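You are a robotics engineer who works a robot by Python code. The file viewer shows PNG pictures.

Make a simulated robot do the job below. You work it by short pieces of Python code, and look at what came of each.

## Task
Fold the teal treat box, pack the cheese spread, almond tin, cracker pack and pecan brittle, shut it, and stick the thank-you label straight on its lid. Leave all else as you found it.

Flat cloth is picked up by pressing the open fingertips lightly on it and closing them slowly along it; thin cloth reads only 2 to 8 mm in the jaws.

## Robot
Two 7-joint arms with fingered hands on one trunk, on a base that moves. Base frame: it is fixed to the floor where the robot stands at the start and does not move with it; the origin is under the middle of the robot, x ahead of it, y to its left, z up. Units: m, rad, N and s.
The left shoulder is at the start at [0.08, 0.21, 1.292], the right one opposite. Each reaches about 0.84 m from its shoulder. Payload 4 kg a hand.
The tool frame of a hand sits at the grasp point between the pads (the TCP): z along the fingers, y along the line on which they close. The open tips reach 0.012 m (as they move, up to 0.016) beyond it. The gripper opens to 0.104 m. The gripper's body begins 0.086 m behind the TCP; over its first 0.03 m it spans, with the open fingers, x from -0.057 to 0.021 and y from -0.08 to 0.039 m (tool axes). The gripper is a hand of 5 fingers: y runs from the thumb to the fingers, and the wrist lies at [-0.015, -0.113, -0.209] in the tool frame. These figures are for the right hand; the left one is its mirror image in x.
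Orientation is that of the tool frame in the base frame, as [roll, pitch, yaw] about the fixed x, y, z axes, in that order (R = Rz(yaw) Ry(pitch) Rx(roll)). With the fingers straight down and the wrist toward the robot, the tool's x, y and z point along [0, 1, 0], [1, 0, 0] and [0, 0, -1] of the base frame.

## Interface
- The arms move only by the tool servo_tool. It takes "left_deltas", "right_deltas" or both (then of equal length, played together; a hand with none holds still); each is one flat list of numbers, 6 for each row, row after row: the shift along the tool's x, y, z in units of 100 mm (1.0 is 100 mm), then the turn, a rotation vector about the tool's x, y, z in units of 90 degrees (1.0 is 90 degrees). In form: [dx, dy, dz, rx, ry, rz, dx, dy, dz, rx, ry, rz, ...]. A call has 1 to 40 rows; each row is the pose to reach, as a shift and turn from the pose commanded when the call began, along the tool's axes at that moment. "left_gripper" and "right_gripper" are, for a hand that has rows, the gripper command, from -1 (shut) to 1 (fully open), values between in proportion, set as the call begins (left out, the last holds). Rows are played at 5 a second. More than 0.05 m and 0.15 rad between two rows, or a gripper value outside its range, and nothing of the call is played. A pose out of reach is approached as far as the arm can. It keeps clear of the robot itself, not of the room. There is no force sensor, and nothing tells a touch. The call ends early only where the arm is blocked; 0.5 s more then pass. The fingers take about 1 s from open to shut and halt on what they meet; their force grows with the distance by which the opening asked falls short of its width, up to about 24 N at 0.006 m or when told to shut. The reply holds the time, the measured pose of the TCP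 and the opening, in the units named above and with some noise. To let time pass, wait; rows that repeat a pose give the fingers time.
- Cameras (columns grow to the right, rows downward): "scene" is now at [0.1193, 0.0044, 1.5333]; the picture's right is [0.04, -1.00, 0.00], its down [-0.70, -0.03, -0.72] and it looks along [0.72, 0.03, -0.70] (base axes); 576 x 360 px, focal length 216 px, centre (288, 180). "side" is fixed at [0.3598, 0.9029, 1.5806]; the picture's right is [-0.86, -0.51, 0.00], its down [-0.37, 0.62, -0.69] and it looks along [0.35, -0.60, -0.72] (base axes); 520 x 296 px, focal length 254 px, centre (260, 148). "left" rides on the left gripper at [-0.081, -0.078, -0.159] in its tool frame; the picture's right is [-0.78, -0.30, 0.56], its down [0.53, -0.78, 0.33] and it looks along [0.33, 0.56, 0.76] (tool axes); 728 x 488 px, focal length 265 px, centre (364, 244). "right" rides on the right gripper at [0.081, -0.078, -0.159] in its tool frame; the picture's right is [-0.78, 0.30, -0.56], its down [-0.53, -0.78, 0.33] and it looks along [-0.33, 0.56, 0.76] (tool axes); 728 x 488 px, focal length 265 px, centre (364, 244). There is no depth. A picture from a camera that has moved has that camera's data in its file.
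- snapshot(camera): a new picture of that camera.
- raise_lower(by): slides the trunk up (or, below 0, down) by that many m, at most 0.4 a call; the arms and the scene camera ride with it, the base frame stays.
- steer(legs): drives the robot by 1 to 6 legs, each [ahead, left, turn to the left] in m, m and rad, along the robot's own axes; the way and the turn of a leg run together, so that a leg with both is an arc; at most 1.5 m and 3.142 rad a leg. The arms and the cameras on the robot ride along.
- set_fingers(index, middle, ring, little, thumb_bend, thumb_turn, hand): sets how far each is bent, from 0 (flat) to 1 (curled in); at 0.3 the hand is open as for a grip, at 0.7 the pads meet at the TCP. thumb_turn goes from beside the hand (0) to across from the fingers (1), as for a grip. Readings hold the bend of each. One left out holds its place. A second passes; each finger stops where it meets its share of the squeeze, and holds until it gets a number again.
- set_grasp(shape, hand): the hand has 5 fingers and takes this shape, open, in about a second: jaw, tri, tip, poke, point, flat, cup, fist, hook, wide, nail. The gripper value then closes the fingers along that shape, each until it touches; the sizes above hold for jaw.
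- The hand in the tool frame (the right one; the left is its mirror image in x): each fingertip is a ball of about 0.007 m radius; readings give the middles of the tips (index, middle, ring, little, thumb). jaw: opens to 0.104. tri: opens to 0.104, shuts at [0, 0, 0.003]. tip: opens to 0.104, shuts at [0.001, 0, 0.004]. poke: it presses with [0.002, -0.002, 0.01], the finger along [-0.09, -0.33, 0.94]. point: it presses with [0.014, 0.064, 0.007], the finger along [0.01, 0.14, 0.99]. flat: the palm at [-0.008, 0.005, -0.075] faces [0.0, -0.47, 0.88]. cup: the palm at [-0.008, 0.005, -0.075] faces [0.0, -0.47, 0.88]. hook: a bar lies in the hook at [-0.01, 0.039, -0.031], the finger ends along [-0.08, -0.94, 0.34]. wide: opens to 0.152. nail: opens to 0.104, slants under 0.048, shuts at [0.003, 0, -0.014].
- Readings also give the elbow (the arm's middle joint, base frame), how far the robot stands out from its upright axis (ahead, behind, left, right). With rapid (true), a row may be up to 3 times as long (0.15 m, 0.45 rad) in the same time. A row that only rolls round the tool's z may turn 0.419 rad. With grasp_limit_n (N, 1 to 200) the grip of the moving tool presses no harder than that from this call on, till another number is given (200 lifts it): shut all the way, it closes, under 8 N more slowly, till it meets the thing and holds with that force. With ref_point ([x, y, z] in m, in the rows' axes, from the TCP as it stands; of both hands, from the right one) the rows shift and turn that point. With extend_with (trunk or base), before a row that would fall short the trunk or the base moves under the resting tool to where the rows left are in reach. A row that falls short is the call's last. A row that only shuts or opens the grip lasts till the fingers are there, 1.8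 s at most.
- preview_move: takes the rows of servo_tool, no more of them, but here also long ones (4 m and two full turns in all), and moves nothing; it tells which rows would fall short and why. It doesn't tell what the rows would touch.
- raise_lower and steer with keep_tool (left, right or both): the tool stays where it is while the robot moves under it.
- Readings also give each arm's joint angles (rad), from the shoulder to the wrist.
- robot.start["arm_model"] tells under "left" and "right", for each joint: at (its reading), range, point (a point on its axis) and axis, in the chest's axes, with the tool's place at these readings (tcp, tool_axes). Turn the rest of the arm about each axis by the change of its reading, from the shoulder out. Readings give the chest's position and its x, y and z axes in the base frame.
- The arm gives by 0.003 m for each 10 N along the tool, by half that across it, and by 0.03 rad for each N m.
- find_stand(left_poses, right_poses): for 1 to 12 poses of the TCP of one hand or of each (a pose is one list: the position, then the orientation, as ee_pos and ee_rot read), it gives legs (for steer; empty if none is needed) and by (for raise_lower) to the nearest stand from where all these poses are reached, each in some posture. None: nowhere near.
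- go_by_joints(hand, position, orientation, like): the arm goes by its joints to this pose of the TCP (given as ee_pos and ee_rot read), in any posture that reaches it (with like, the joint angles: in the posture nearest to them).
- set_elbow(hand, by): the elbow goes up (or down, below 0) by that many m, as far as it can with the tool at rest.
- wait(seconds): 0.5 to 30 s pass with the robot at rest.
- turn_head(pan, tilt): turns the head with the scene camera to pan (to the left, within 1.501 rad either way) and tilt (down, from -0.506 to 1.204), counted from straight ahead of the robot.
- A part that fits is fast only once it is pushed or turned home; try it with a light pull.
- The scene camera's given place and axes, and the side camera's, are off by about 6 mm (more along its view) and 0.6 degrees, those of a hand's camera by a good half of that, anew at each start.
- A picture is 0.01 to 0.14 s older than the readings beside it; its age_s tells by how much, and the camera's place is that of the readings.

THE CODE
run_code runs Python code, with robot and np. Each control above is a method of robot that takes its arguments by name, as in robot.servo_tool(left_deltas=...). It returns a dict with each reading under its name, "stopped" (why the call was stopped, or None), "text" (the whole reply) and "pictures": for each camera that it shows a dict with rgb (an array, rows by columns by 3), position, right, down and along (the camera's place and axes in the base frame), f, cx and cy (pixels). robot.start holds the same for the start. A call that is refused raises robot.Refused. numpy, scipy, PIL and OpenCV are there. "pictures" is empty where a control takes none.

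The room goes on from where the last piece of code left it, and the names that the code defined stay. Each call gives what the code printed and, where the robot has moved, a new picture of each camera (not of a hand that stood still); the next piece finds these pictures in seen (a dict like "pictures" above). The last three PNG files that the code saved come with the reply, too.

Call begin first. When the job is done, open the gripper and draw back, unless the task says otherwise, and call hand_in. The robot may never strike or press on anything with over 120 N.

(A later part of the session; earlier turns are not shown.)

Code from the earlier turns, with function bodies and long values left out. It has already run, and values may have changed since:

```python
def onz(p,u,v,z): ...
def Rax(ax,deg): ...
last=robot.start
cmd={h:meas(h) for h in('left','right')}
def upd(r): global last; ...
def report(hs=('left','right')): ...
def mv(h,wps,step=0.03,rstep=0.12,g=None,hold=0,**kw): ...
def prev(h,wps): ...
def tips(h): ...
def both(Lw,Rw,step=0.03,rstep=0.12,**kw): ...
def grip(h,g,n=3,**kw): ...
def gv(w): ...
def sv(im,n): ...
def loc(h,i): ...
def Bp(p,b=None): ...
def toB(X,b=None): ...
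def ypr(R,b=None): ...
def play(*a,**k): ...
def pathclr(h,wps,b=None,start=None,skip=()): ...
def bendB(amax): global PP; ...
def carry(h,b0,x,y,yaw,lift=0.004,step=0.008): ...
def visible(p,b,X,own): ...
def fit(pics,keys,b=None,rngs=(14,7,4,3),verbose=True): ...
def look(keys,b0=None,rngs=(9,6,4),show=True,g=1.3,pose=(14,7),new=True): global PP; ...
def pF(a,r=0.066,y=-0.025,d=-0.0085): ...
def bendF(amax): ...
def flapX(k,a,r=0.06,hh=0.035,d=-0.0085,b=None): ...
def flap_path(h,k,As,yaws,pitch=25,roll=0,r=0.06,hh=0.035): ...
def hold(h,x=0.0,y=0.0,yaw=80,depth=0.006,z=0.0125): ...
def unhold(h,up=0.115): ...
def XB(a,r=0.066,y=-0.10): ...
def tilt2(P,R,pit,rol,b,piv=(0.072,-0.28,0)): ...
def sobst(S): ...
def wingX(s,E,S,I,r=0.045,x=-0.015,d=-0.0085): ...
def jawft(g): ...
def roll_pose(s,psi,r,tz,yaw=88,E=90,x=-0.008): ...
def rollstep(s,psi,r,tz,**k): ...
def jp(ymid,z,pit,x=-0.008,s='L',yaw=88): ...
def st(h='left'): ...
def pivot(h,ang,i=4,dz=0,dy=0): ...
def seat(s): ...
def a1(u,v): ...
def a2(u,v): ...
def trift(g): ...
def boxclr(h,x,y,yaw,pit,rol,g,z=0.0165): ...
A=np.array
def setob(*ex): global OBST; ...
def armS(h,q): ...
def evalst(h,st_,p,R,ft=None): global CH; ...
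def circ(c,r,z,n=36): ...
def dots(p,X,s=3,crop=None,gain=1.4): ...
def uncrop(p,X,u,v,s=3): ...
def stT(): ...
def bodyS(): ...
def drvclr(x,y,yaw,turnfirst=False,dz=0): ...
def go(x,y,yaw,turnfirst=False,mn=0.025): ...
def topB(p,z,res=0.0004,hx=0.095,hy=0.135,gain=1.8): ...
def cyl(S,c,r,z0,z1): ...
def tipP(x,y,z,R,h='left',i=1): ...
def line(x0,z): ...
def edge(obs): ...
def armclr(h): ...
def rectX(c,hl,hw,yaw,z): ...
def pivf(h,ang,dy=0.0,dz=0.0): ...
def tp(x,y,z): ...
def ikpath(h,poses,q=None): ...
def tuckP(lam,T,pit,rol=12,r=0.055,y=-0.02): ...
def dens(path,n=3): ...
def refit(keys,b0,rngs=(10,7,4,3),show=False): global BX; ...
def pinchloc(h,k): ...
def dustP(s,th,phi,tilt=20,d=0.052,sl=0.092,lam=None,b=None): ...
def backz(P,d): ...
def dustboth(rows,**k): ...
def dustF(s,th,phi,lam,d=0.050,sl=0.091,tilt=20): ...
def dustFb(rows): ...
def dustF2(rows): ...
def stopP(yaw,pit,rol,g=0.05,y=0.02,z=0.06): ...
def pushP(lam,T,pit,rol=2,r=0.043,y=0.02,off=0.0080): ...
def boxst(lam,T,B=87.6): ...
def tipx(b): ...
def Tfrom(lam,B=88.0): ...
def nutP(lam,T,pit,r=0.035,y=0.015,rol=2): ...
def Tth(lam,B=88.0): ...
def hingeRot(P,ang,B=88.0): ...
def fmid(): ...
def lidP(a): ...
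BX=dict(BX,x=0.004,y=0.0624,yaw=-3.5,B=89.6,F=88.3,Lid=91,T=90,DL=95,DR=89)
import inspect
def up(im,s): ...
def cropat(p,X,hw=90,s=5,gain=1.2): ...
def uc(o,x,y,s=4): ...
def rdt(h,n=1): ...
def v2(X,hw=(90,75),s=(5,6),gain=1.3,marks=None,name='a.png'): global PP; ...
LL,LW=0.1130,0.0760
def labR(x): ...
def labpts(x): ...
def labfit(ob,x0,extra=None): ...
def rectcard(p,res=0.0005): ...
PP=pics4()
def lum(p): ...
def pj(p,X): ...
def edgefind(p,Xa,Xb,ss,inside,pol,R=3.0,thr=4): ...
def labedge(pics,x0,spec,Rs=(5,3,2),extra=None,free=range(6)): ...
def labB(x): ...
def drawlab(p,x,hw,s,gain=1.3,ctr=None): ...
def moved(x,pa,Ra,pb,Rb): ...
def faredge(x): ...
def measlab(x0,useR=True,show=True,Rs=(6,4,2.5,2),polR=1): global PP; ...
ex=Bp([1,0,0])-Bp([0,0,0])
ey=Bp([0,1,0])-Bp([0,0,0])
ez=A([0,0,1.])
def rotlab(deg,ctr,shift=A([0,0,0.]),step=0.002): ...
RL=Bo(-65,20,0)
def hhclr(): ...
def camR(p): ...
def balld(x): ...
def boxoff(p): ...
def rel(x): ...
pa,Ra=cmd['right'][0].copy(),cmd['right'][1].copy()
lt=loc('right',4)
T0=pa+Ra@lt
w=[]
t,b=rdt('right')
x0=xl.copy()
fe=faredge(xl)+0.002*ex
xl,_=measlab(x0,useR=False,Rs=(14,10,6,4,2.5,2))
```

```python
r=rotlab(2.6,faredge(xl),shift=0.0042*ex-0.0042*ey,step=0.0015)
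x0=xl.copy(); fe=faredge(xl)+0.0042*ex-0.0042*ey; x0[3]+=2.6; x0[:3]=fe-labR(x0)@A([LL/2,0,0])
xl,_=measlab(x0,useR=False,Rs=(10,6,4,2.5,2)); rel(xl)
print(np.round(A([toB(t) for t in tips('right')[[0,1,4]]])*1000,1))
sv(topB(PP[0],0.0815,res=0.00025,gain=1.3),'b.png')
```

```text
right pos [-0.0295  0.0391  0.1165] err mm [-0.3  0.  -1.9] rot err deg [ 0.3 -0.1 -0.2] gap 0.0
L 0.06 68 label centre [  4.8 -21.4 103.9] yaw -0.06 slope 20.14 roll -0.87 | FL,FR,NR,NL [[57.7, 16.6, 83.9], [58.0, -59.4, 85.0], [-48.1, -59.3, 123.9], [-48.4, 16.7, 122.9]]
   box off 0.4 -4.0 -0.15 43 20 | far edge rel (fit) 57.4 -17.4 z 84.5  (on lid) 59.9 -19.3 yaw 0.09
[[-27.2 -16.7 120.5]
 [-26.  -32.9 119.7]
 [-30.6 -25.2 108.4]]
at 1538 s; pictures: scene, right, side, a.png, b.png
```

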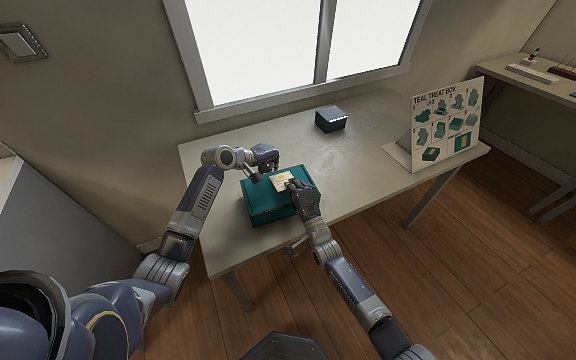

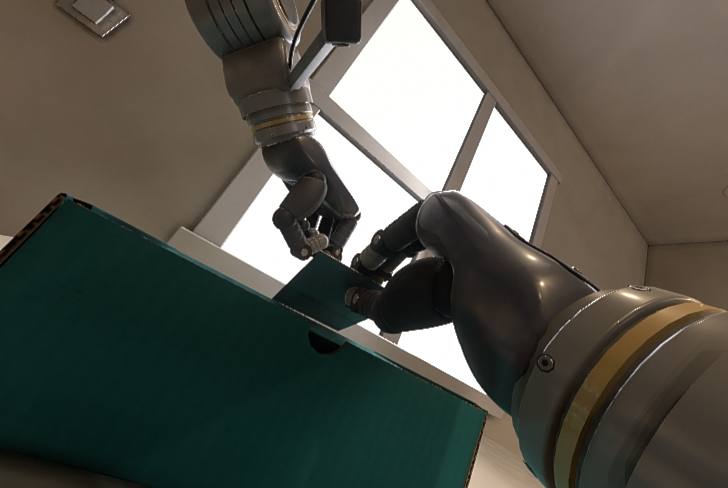

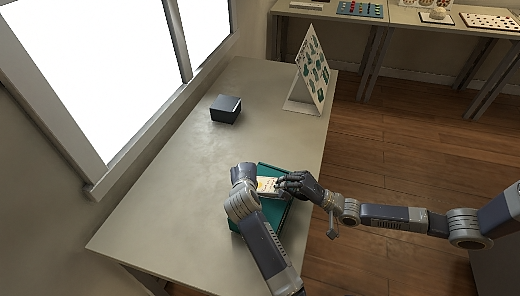

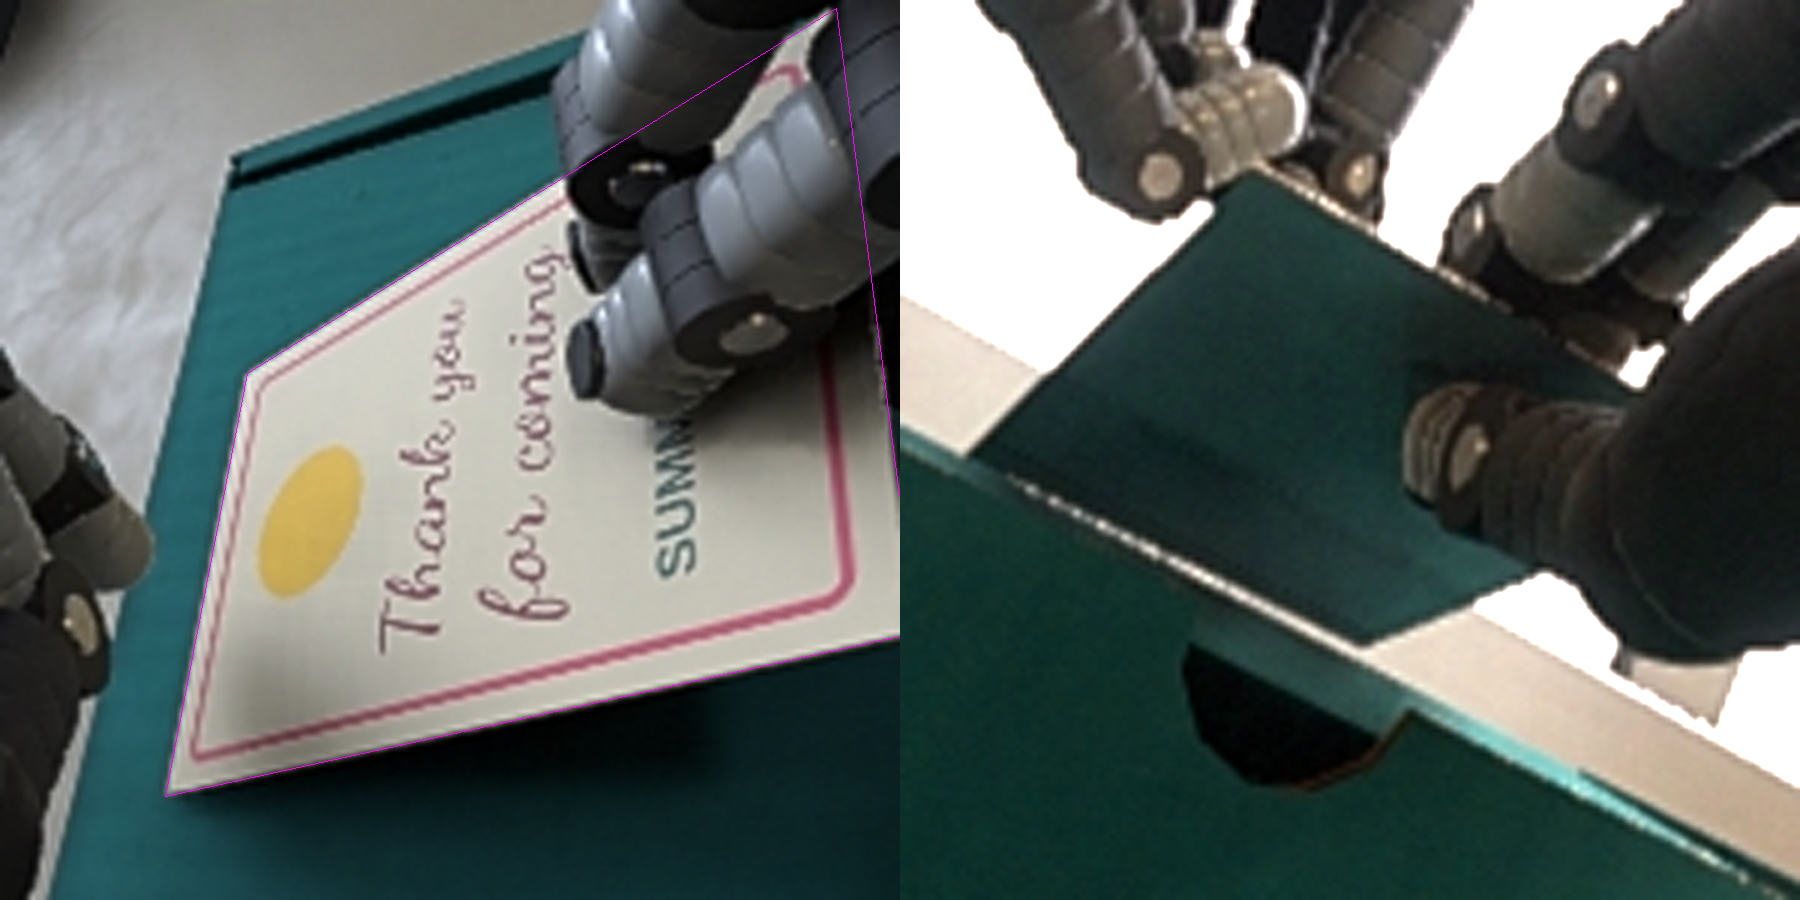

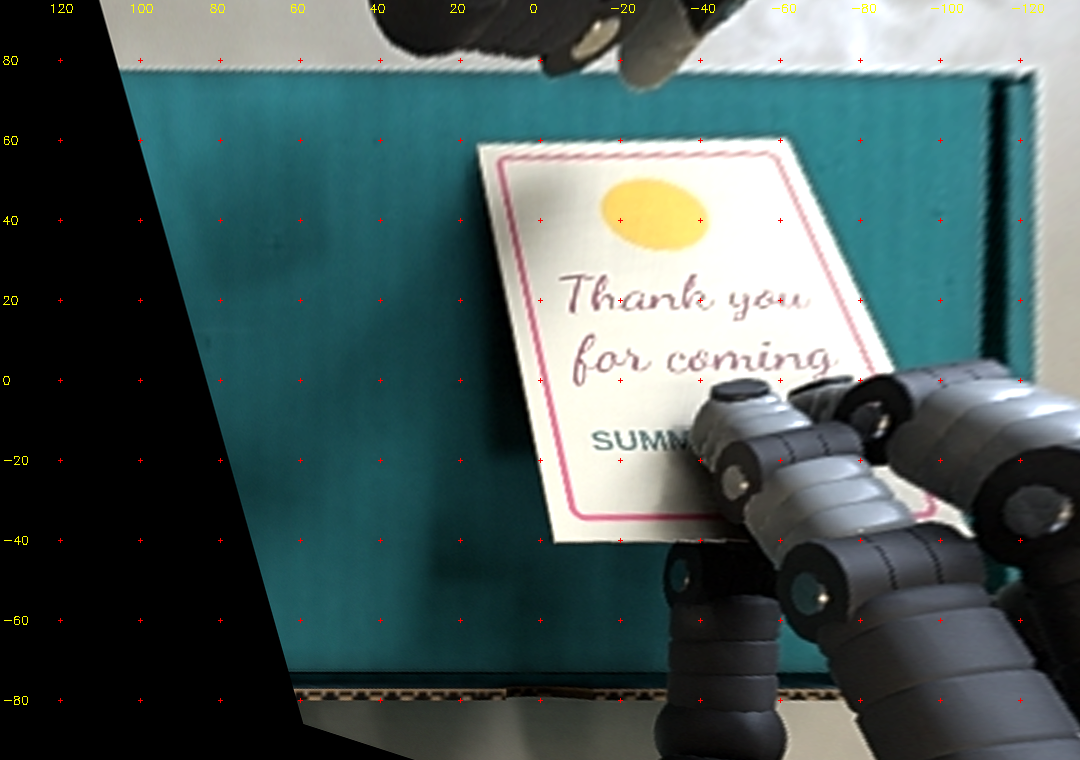

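```python
grip('right',gv(0.010),n=4)
pa,Ra=cmd['right'][0].copy(),cmd['right'][1].copy()
lt=loc('right',4); T0=pa+Ra@lt
print(np.round(A([toB(t) for t in tips('right')[[0,1,4]]])*1000,1))
w=[]
for f in (0.25,0.5,0.75,1.0):
    Rn=Rax(ey,16*f)@Ra
    w.append((T0+A([0,0,-0.007*f])-0.003*f*ex-Rn@lt,Rn))
print([ypr(q[1]) for q in w]); print(pathclr('right',w))
r=mv('right',w,step=0.003,rstep=0.03,hold=1)
print(np.round(A([toB(t) for t in tips('right')[[0,1,4]]])*1000,1))
x0=xl.copy(); fe=faredge(xl)-0.0015*ez; x0[4]=14; x0[5]=0.3; x0[:3]=fe-labR(x0)@A([LL/2,0,0])
xl,_=measlab(x0,useR=False,Rs=(14,10,6,4,2.5,2)); rel(xl)
sv(topB(PP[0],0.0815,res=0.00025,gain=1.3),'b.png')
```

```text
[[-25.9 -15.8 126.4]
 [-23.8 -33.5 127.1]
 [-32.5 -25.2 102.8]]
[[3, 70, 1], [2, 66, 1], [2, 62, 1], [2, 58, 2]]
(np.float64(0.005464432306765255), (7, 8, 'thumb2', 'box'), np.float64(0.05182465705877171))
right pos [-0.0297  0.0399  0.1082] err mm [-1.2  0.9 -2.6] rot err deg [ 0.2  0.1 -0.2] gap 0.0088
[[-23.6 -14.9 116.1]
 [-21.3 -32.5 116.2]
 [-36.5 -24.2  95.3]]
L 0.1 68 label centre [  4.1 -20.5  96.3] yaw 0.98 slope 13.17 roll 0.31 | FL,FR,NR,NL [[58.5, 18.4, 83.6], [59.7, -57.6, 83.2], [-50.3, -59.5, 108.9], [-51.5, 16.5, 109.3]]
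   box off 0.4 -4.1 -0.16 42 16 | far edge rel (fit) 58.6 -15.6 z 83.4  (on lid) 60.2 -16.7 yaw 1.14
at 1543 s; pictures: scene, right, side, a.png, b.png
```

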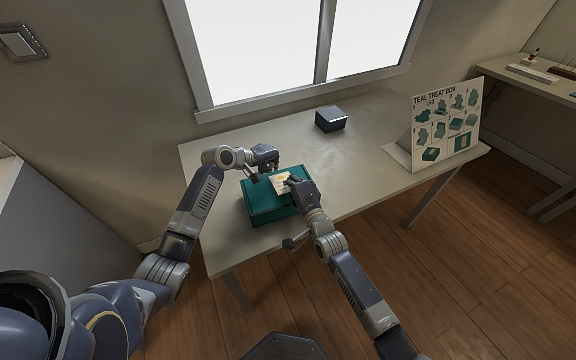

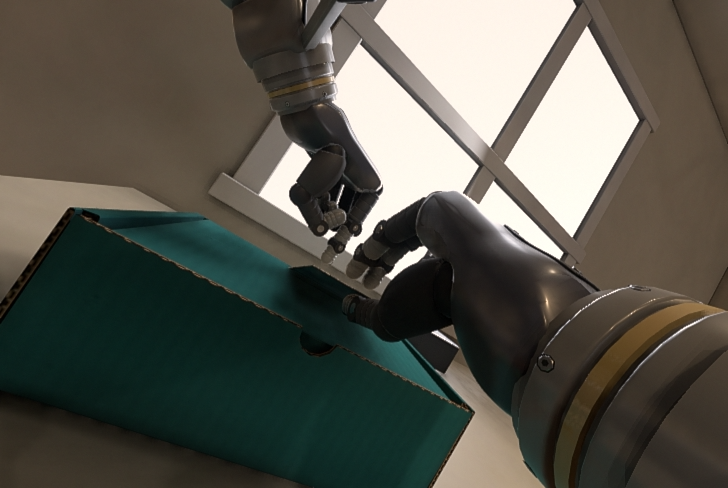

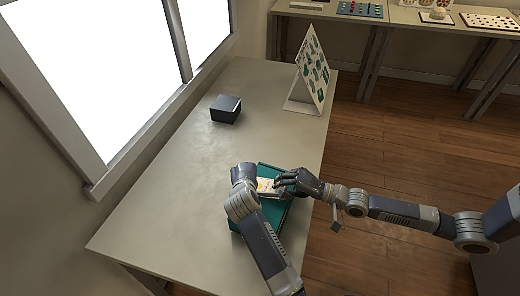

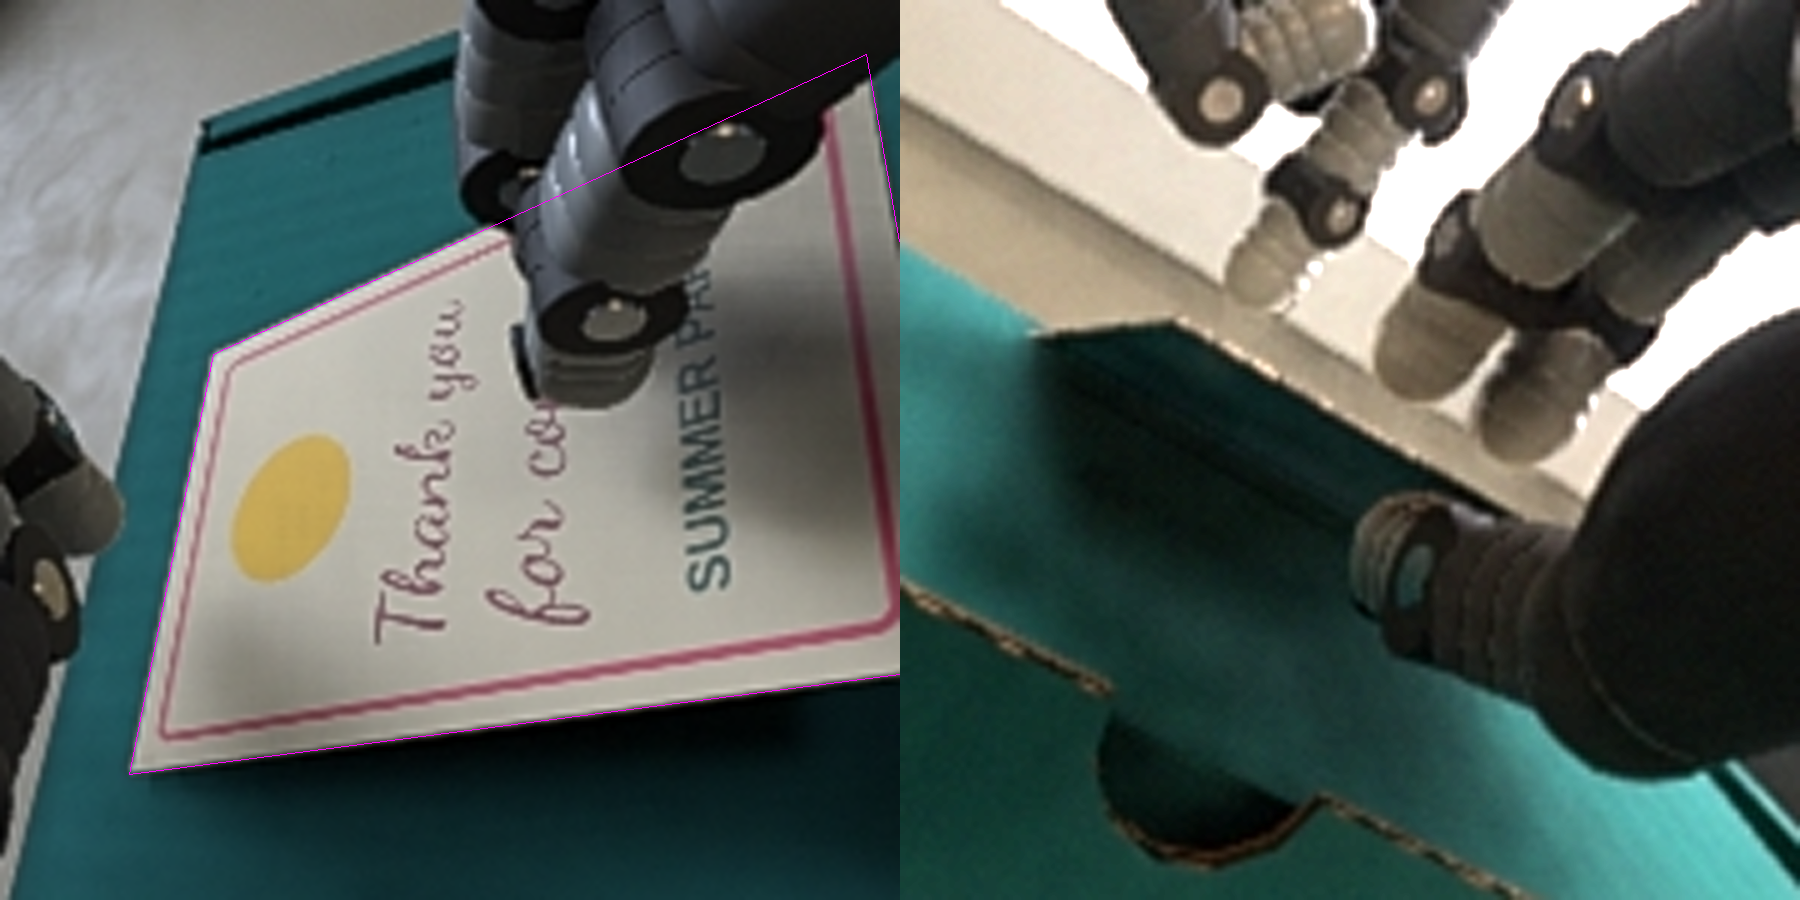

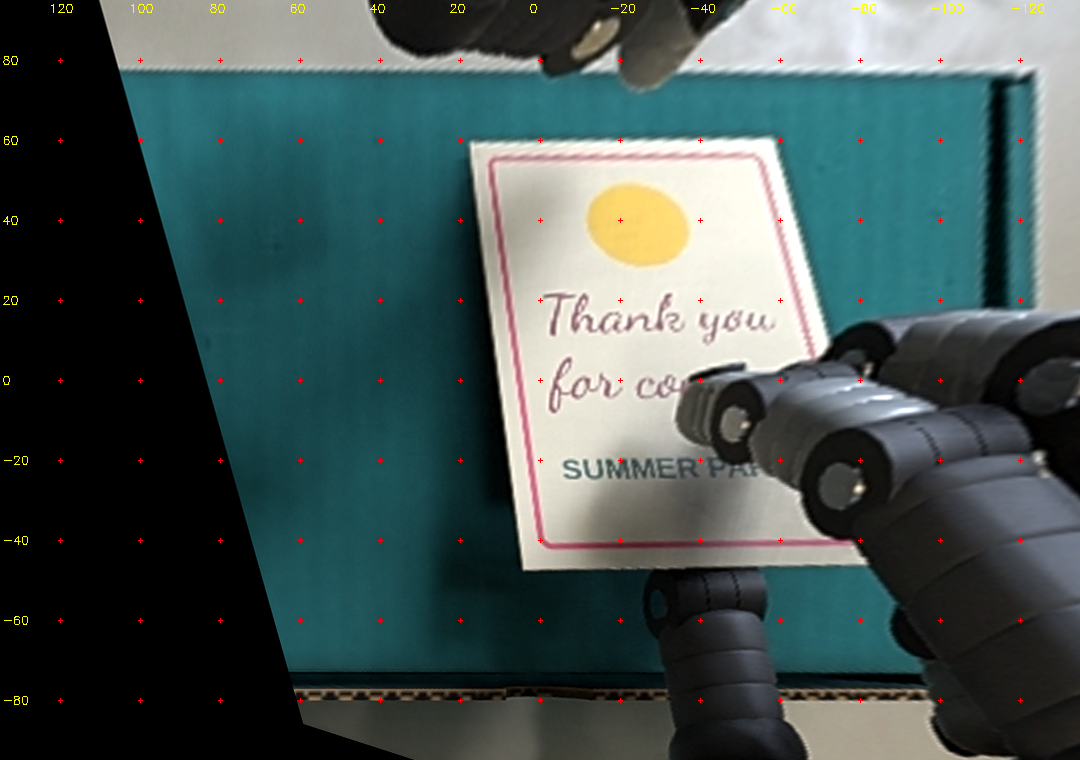

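```python
r=mv('right',[(cmd['right'][0]+0.0016*ey,cmd['right'][1])],step=0.001,hold=1)
xl,_=measlab(xl,useR=False,show=False); rel(xl)
pin=xl[:3]+labR(xl)@A([LL/2-0.015,0,0.0073+0.004])
l0=A([-0.0016,0.0009,0.0036]); print(loc('left',0))
wl=[(pin+0.010*ez-RL@l0,RL),(pin+0.002*ez-RL@l0,RL)]
r=mv('left',wl,step=0.005,hold=1)
spL=dict(pol=-1,rng=[(0.04,0.97),(0.7,0.97),(0.04,0.42),(0.06,0.45)])
xl,_=measlab(xl,useR=False); rel(xl); q=balld(xl)
```

```text
right pos [-0.0285  0.0409  0.1089] err mm [-0.2  0.3 -1.9] rot err deg [ 0.2  0.  -0. ] gap 0.0088
L 0.08 68 label centre [  4.7 -19.8  96.3] yaw 0.29 slope 13.27 roll 0.3 | FL,FR,NR,NL [[59.6, 18.4, 83.5], [59.9, -57.6, 83.1], [-50.1, -58.1, 109.1], [-50.4, 17.9, 109.4]]
   box off 0.4 -4.0 -0.16 43 15 | far edge rel (fit) 59.3 -15.5 z 83.3  (on lid) 60.8 -16.6 yaw 0.44
[-0.0014  0.      0.0032]
left pos [0.0493 0.0416 0.1019] err mm [-1.8 -0.8 -0.9] rot err deg [-0.1 -0.1  0.2] gap 0.0001
L 0.09 50 label centre [  4.  -20.4  95.1] yaw 0.24 slope 13.25 roll 0.34 | FL,FR,NR,NL [[58.9, 17.8, 82.3], [59.1, -58.2, 81.9], [-50.9, -58.6, 107.8], [-51.1, 17.4, 108.2]]
   box off -1.4 -3.2 -0.14 26 12 | far edge rel (fit) 60.4 -17.0 z 82.1  (on lid) 61.0 -17.3 yaw 0.37
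   ball in label mm [41.36 -0.66 15.25] ball box [ 47.8 -21.  100.4] loc [-0.0014  0.      0.0032]
at 1546 s; pictures: scene, left, side, a.png
```

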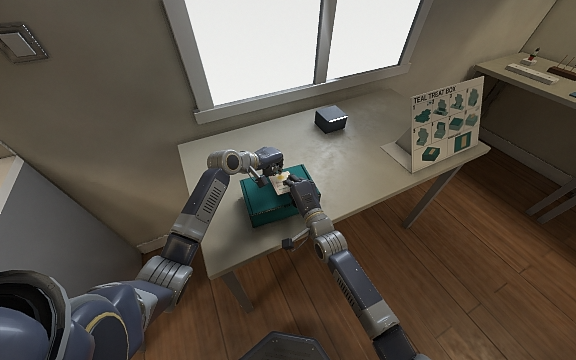

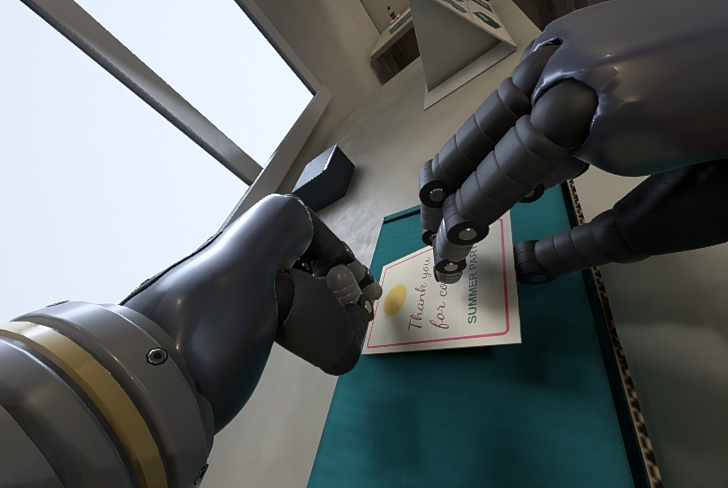

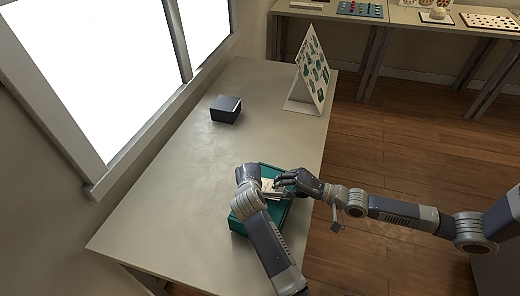

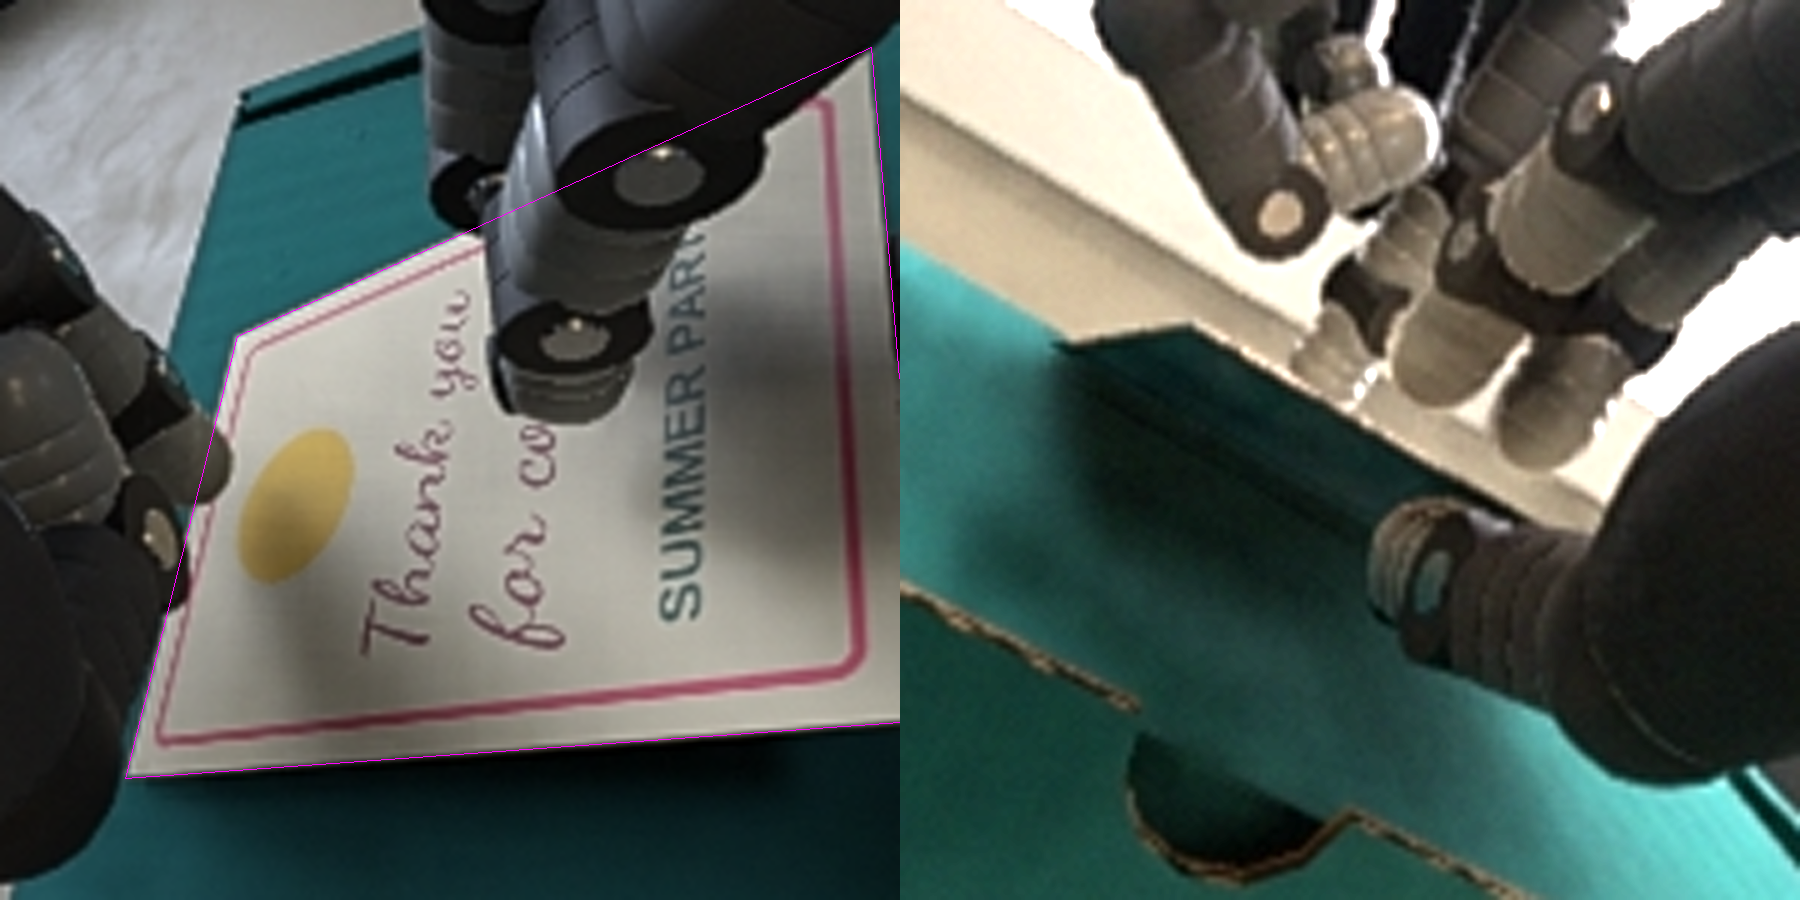

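```python
r=mv('right',[(cmd['right'][0]-0.0015*ex+0.0003*ey,cmd['right'][1])],step=0.001,hold=1)
r=mv('left',[(cmd['left'][0]-0.0058*ez-0.002*ex,RL)],step=0.002,hold=1)
xl,_=measlab(xl,useR=False); rel(xl); q=balld(xl)
print(np.round(A([toB(t) for t in tips('right')[[0,1,4]]])*1000,1))
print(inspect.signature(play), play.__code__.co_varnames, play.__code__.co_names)
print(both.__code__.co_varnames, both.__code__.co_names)
```

```text
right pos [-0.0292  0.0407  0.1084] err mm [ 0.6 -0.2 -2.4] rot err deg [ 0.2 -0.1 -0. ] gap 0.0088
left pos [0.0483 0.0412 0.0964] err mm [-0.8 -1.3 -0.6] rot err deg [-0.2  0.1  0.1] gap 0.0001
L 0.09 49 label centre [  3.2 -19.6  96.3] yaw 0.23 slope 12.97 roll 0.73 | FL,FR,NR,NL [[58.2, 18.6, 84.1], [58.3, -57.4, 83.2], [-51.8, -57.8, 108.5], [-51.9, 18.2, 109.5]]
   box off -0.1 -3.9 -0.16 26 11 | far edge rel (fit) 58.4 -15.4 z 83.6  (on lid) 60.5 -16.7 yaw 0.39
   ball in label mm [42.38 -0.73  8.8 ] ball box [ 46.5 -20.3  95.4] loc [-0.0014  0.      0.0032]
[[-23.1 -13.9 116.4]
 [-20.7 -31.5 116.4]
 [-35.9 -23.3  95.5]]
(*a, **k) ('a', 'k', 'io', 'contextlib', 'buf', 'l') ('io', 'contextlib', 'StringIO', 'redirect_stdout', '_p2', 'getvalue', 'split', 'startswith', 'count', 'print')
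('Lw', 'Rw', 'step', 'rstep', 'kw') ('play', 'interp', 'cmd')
at 1548 s; pictures: scene, left, side, a.png
```

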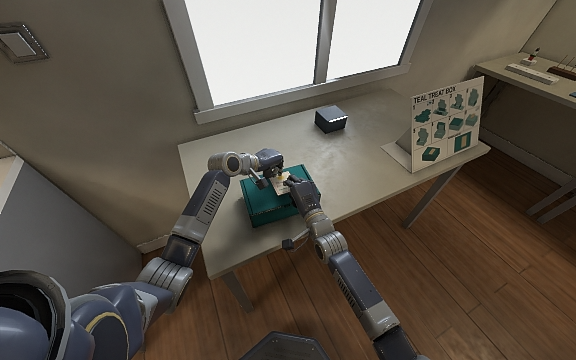

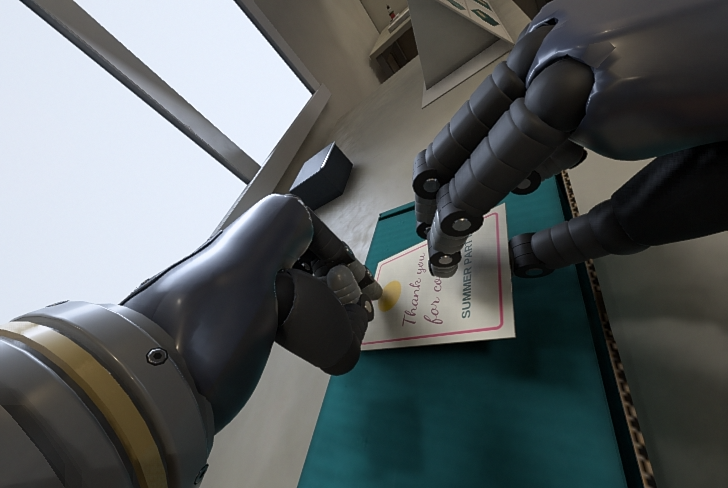

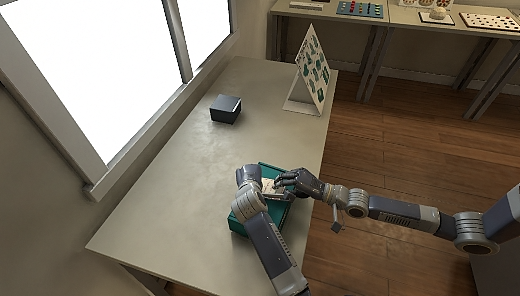

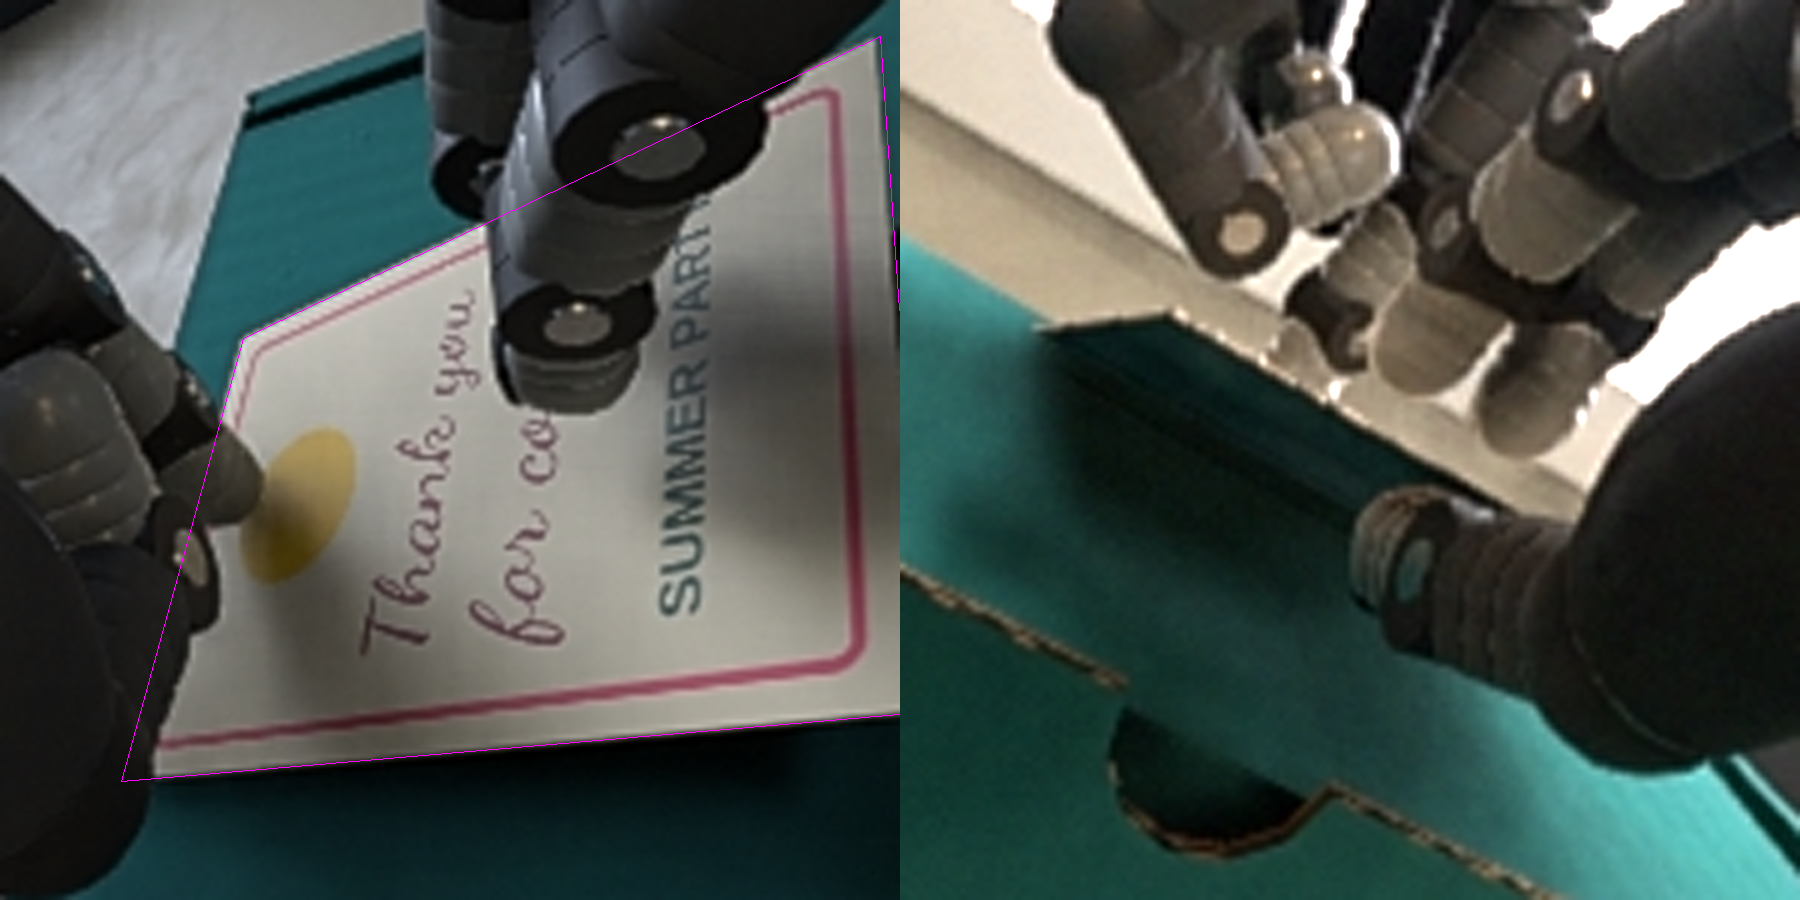

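```python
print(type(cmd['left']))
pL,RLc=cmd['left'][0].copy(),cmd['left'][1].copy(); pR,RRc=cmd['right'][0].copy(),cmd['right'][1].copy()
dl=[0.0034,0.0035,0.0035,0.0038,0.0043,0.0046,0.0046,0.0046]
dr=[(0,0),(0,0),(0.006,0.001),(0.015,0.002),(0.024,0.003),(0.034,0.004),(0.044,0.007),(0.05,0.012)]
Lr=[];Rr=[]
for a,(b,c) in zip(dl,dr):
    Lr+=list(RLc.T@(-a*ez)*10)+[0,0,0]
    Rr+=list(RRc.T@(-b*ex+c*ez)*10)+[0,0,0]
wr=[(pR-b*ex+c*ez,RRc) for b,c in dr]
print(pathclr('right',wr[2:]))
r=robot.servo_tool(left_deltas=[float(v) for v in Lr],right_deltas=[float(v) for v in Rr]); upd(r); print(r['stopped'])
cmd['left']=type(cmd['left'])((pL-dl[-1]*ez,RLc)); cmd['right']=type(cmd['right'])(wr[-1])
report()
x0=xl.copy(); fe=faredge(xl); x0[4]=-0.7; x0[5]=0.3; x0[:3]=fe-labR(x0)@A([LL/2,0,0])
spL=dict(pol=-1,rng=[(0.1,0.97),(0.7,0.97),(0.04,0.8),(0.06,0.6)])
xl,_=measlab(x0,useR=False,Rs=(14,10,6,4,2.5,2)); rel(xl); q=balld(xl)
sv(topB(PP[0],0.0815,res=0.00025,gain=1.3),'b.png')
```

```text
<class 'tuple'>
(np.float64(0.00654291585700261), (0, 10, 'thumb2', 'box'), np.float64(0.04218317464533386))
None
left pos [0.0489 0.0413 0.0921] err mm [-0.2 -1.2 -0.3] rot err deg [-0.1 -0.1  0.2] gap 0.0001
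right pos [-0.0809  0.0452  0.1188] err mm [-1.2  1.2 -4. ] rot err deg [0.4 0.1 0. ] gap 0.0089
L 0.1 59 label centre [  1.7 -20.   81.5] yaw 0.43 slope -2.11 roll 0.99 | FL,FR,NR,NL [[57.9, 18.4, 84.3], [58.5, -57.6, 82.9], [-54.4, -58.4, 78.8], [-55.0, 17.5, 80.1]]
   box off 0.2 -3.9 -0.17 25 20 | far edge rel (fit) 58.0 -15.7 z 83.6  (on lid) 60.2 -17.0 yaw 0.6
   ball in label mm [44.98 -0.43  7.81] ball box [ 46.4 -20.2  91. ] loc [-0.0014  0.      0.0032]
at 1551 s; pictures: scene, right, left, side, a.png, b.png
```

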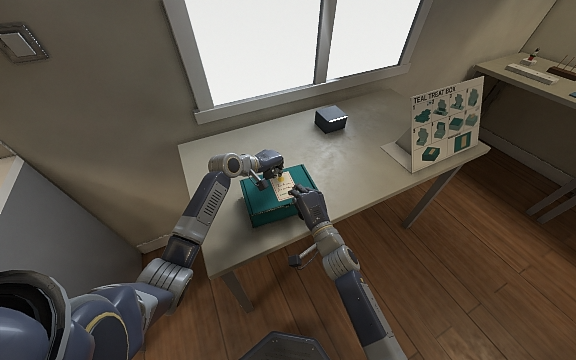

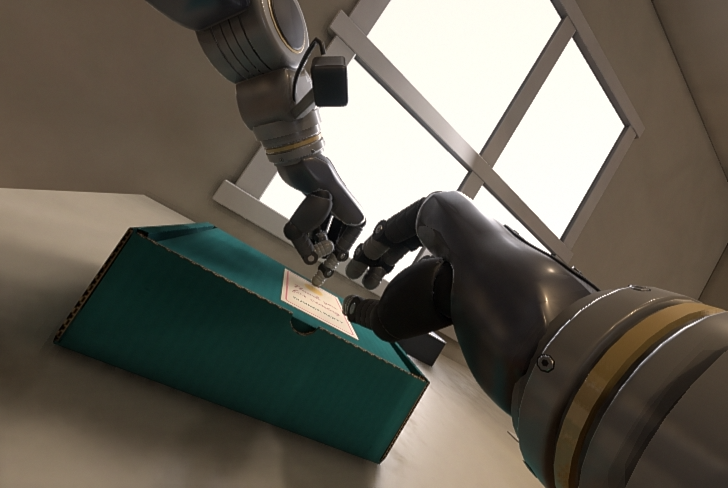

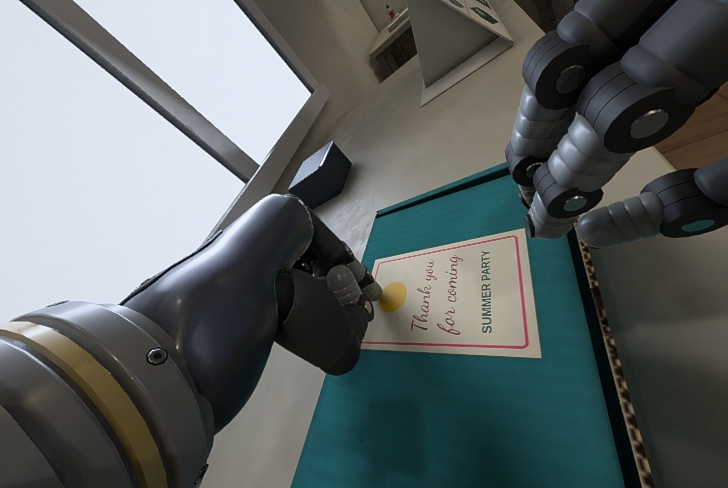

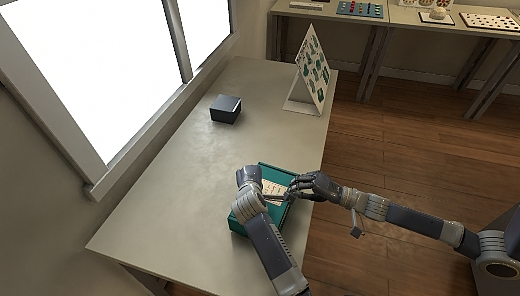

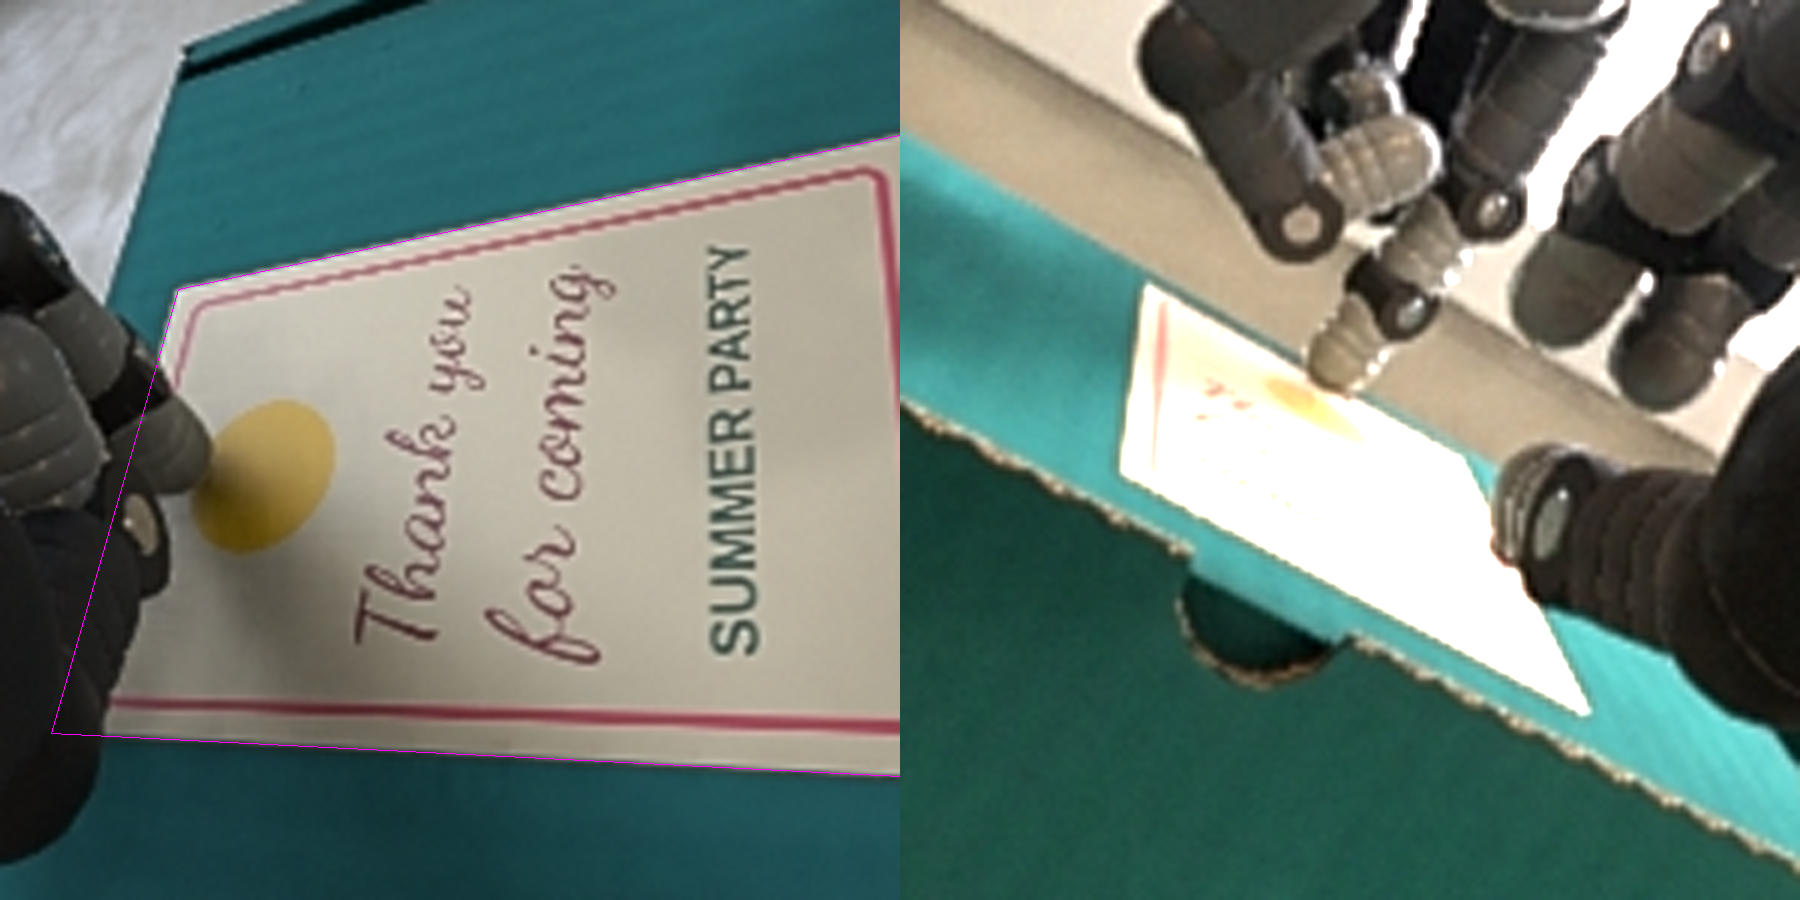

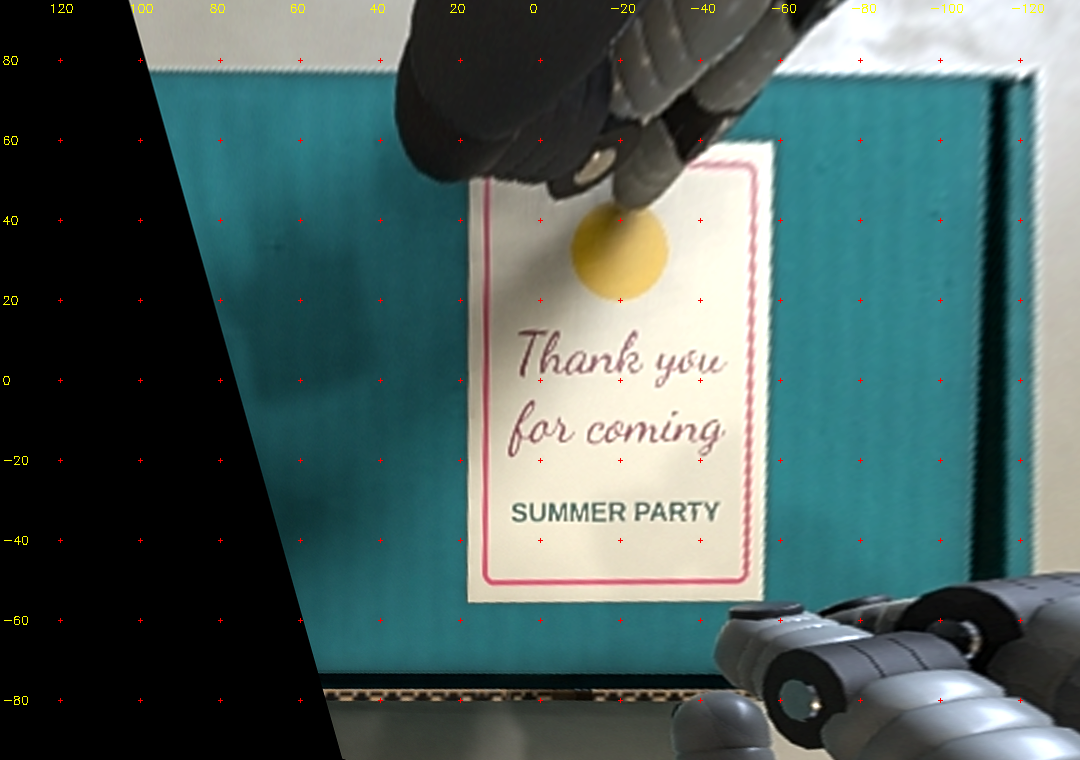

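```python
XF=xl.copy()
r=mv('left',[(cmd['left'][0]-0.0035*ez,RL)],step=0.0012,hold=5)
xl,_=measlab(xl,useR=False,show=False); rel(xl); q=balld(xl); print(last['left_bend'])
wr=[(cmd['right'][0]-0.05*ex-0.03*ey+0.02*ez,cmd['right'][1])]
prev('right',wr); print(pathclr('right',wr))
r=mv('right',wr,step=0.015)
r=mv('left',[(cmd['left'][0]+0.016*ez,RL)],step=0.004,hold=1)
xl,_=measlab(xl,useR=False); rel(xl); q=balld(xl)
sv(topB(PP[0],0.0815,res=0.00025,gain=1.3),'b.png')
```

```text
left pos [0.0472 0.0419 0.0894] err mm [-1.9 -0.6  0.5] rot err deg [-0.1 -0.1  0.2] gap 0.0001
L 0.11 59 label centre [  1.7 -19.4  81.3] yaw 0.43 slope -2.02 roll 0.86 | FL,FR,NR,NL [[57.8, 19.0, 83.9], [58.4, -56.9, 82.7], [-54.5, -57.8, 78.8], [-55.1, 18.2, 79.9]]
   box off 0.2 -3.2 -0.12 25 20 | far edge rel (fit) 57.9 -15.7 z 83.3  (on lid) 59.9 -16.8 yaw 0.55
   ball in label mm [44.59 -0.46  5.97] ball box [ 46.  -19.6  88.9] loc [-0.0023  0.0023  0.0032]
[0.7, 0.93, 0.95, 0.96, 1.0, 1.0]
every row is in reach
right fingertips at the last pose, as now bent (base frame): [[0.464, 0.443, 0.948], [0.467, 0.427, 0.948], [0.411, 0.398, 0.963], [0.407, 0.386, 0.965], [0.452, 0.432, 0.927]]
(np.float64(0.02772256648388427), (0, 8, 'thumb3', 'box'), np.float64(0.06869118043599798))
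right pos [-0.1312  0.0177  0.1405] err mm [ 0.2  0.6 -2.3] rot err deg [ 0.2  0.2 -0.1] gap 0.0089
left pos [0.048  0.0437 0.1056] err mm [-1.2  1.2  0.7] rot err deg [-0.1 -0.   0.2] gap 0.0001
L 0.1 60 label centre [  2.2 -19.   81.4] yaw 0.51 slope -2.27 roll 0.9 | FL,FR,NR,NL [[58.3, 19.5, 84.2], [59.0, -56.5, 83.0], [-53.9, -57.5, 78.6], [-54.6, 18.5, 79.7]]
   box off 0.6 -3.0 -0.03 25 20 | far edge rel (fit) 58.0 -15.6 z 83.6  (on lid) 60.1 -16.8 yaw 0.54
   ball in label mm [45.07 -0.16 20.62] ball box [ 46.4 -19.1 103.8] loc [-0.0021  0.0013  0.0028]
at 1557 s; pictures: scene, right, left, side, a.png, b.png
```

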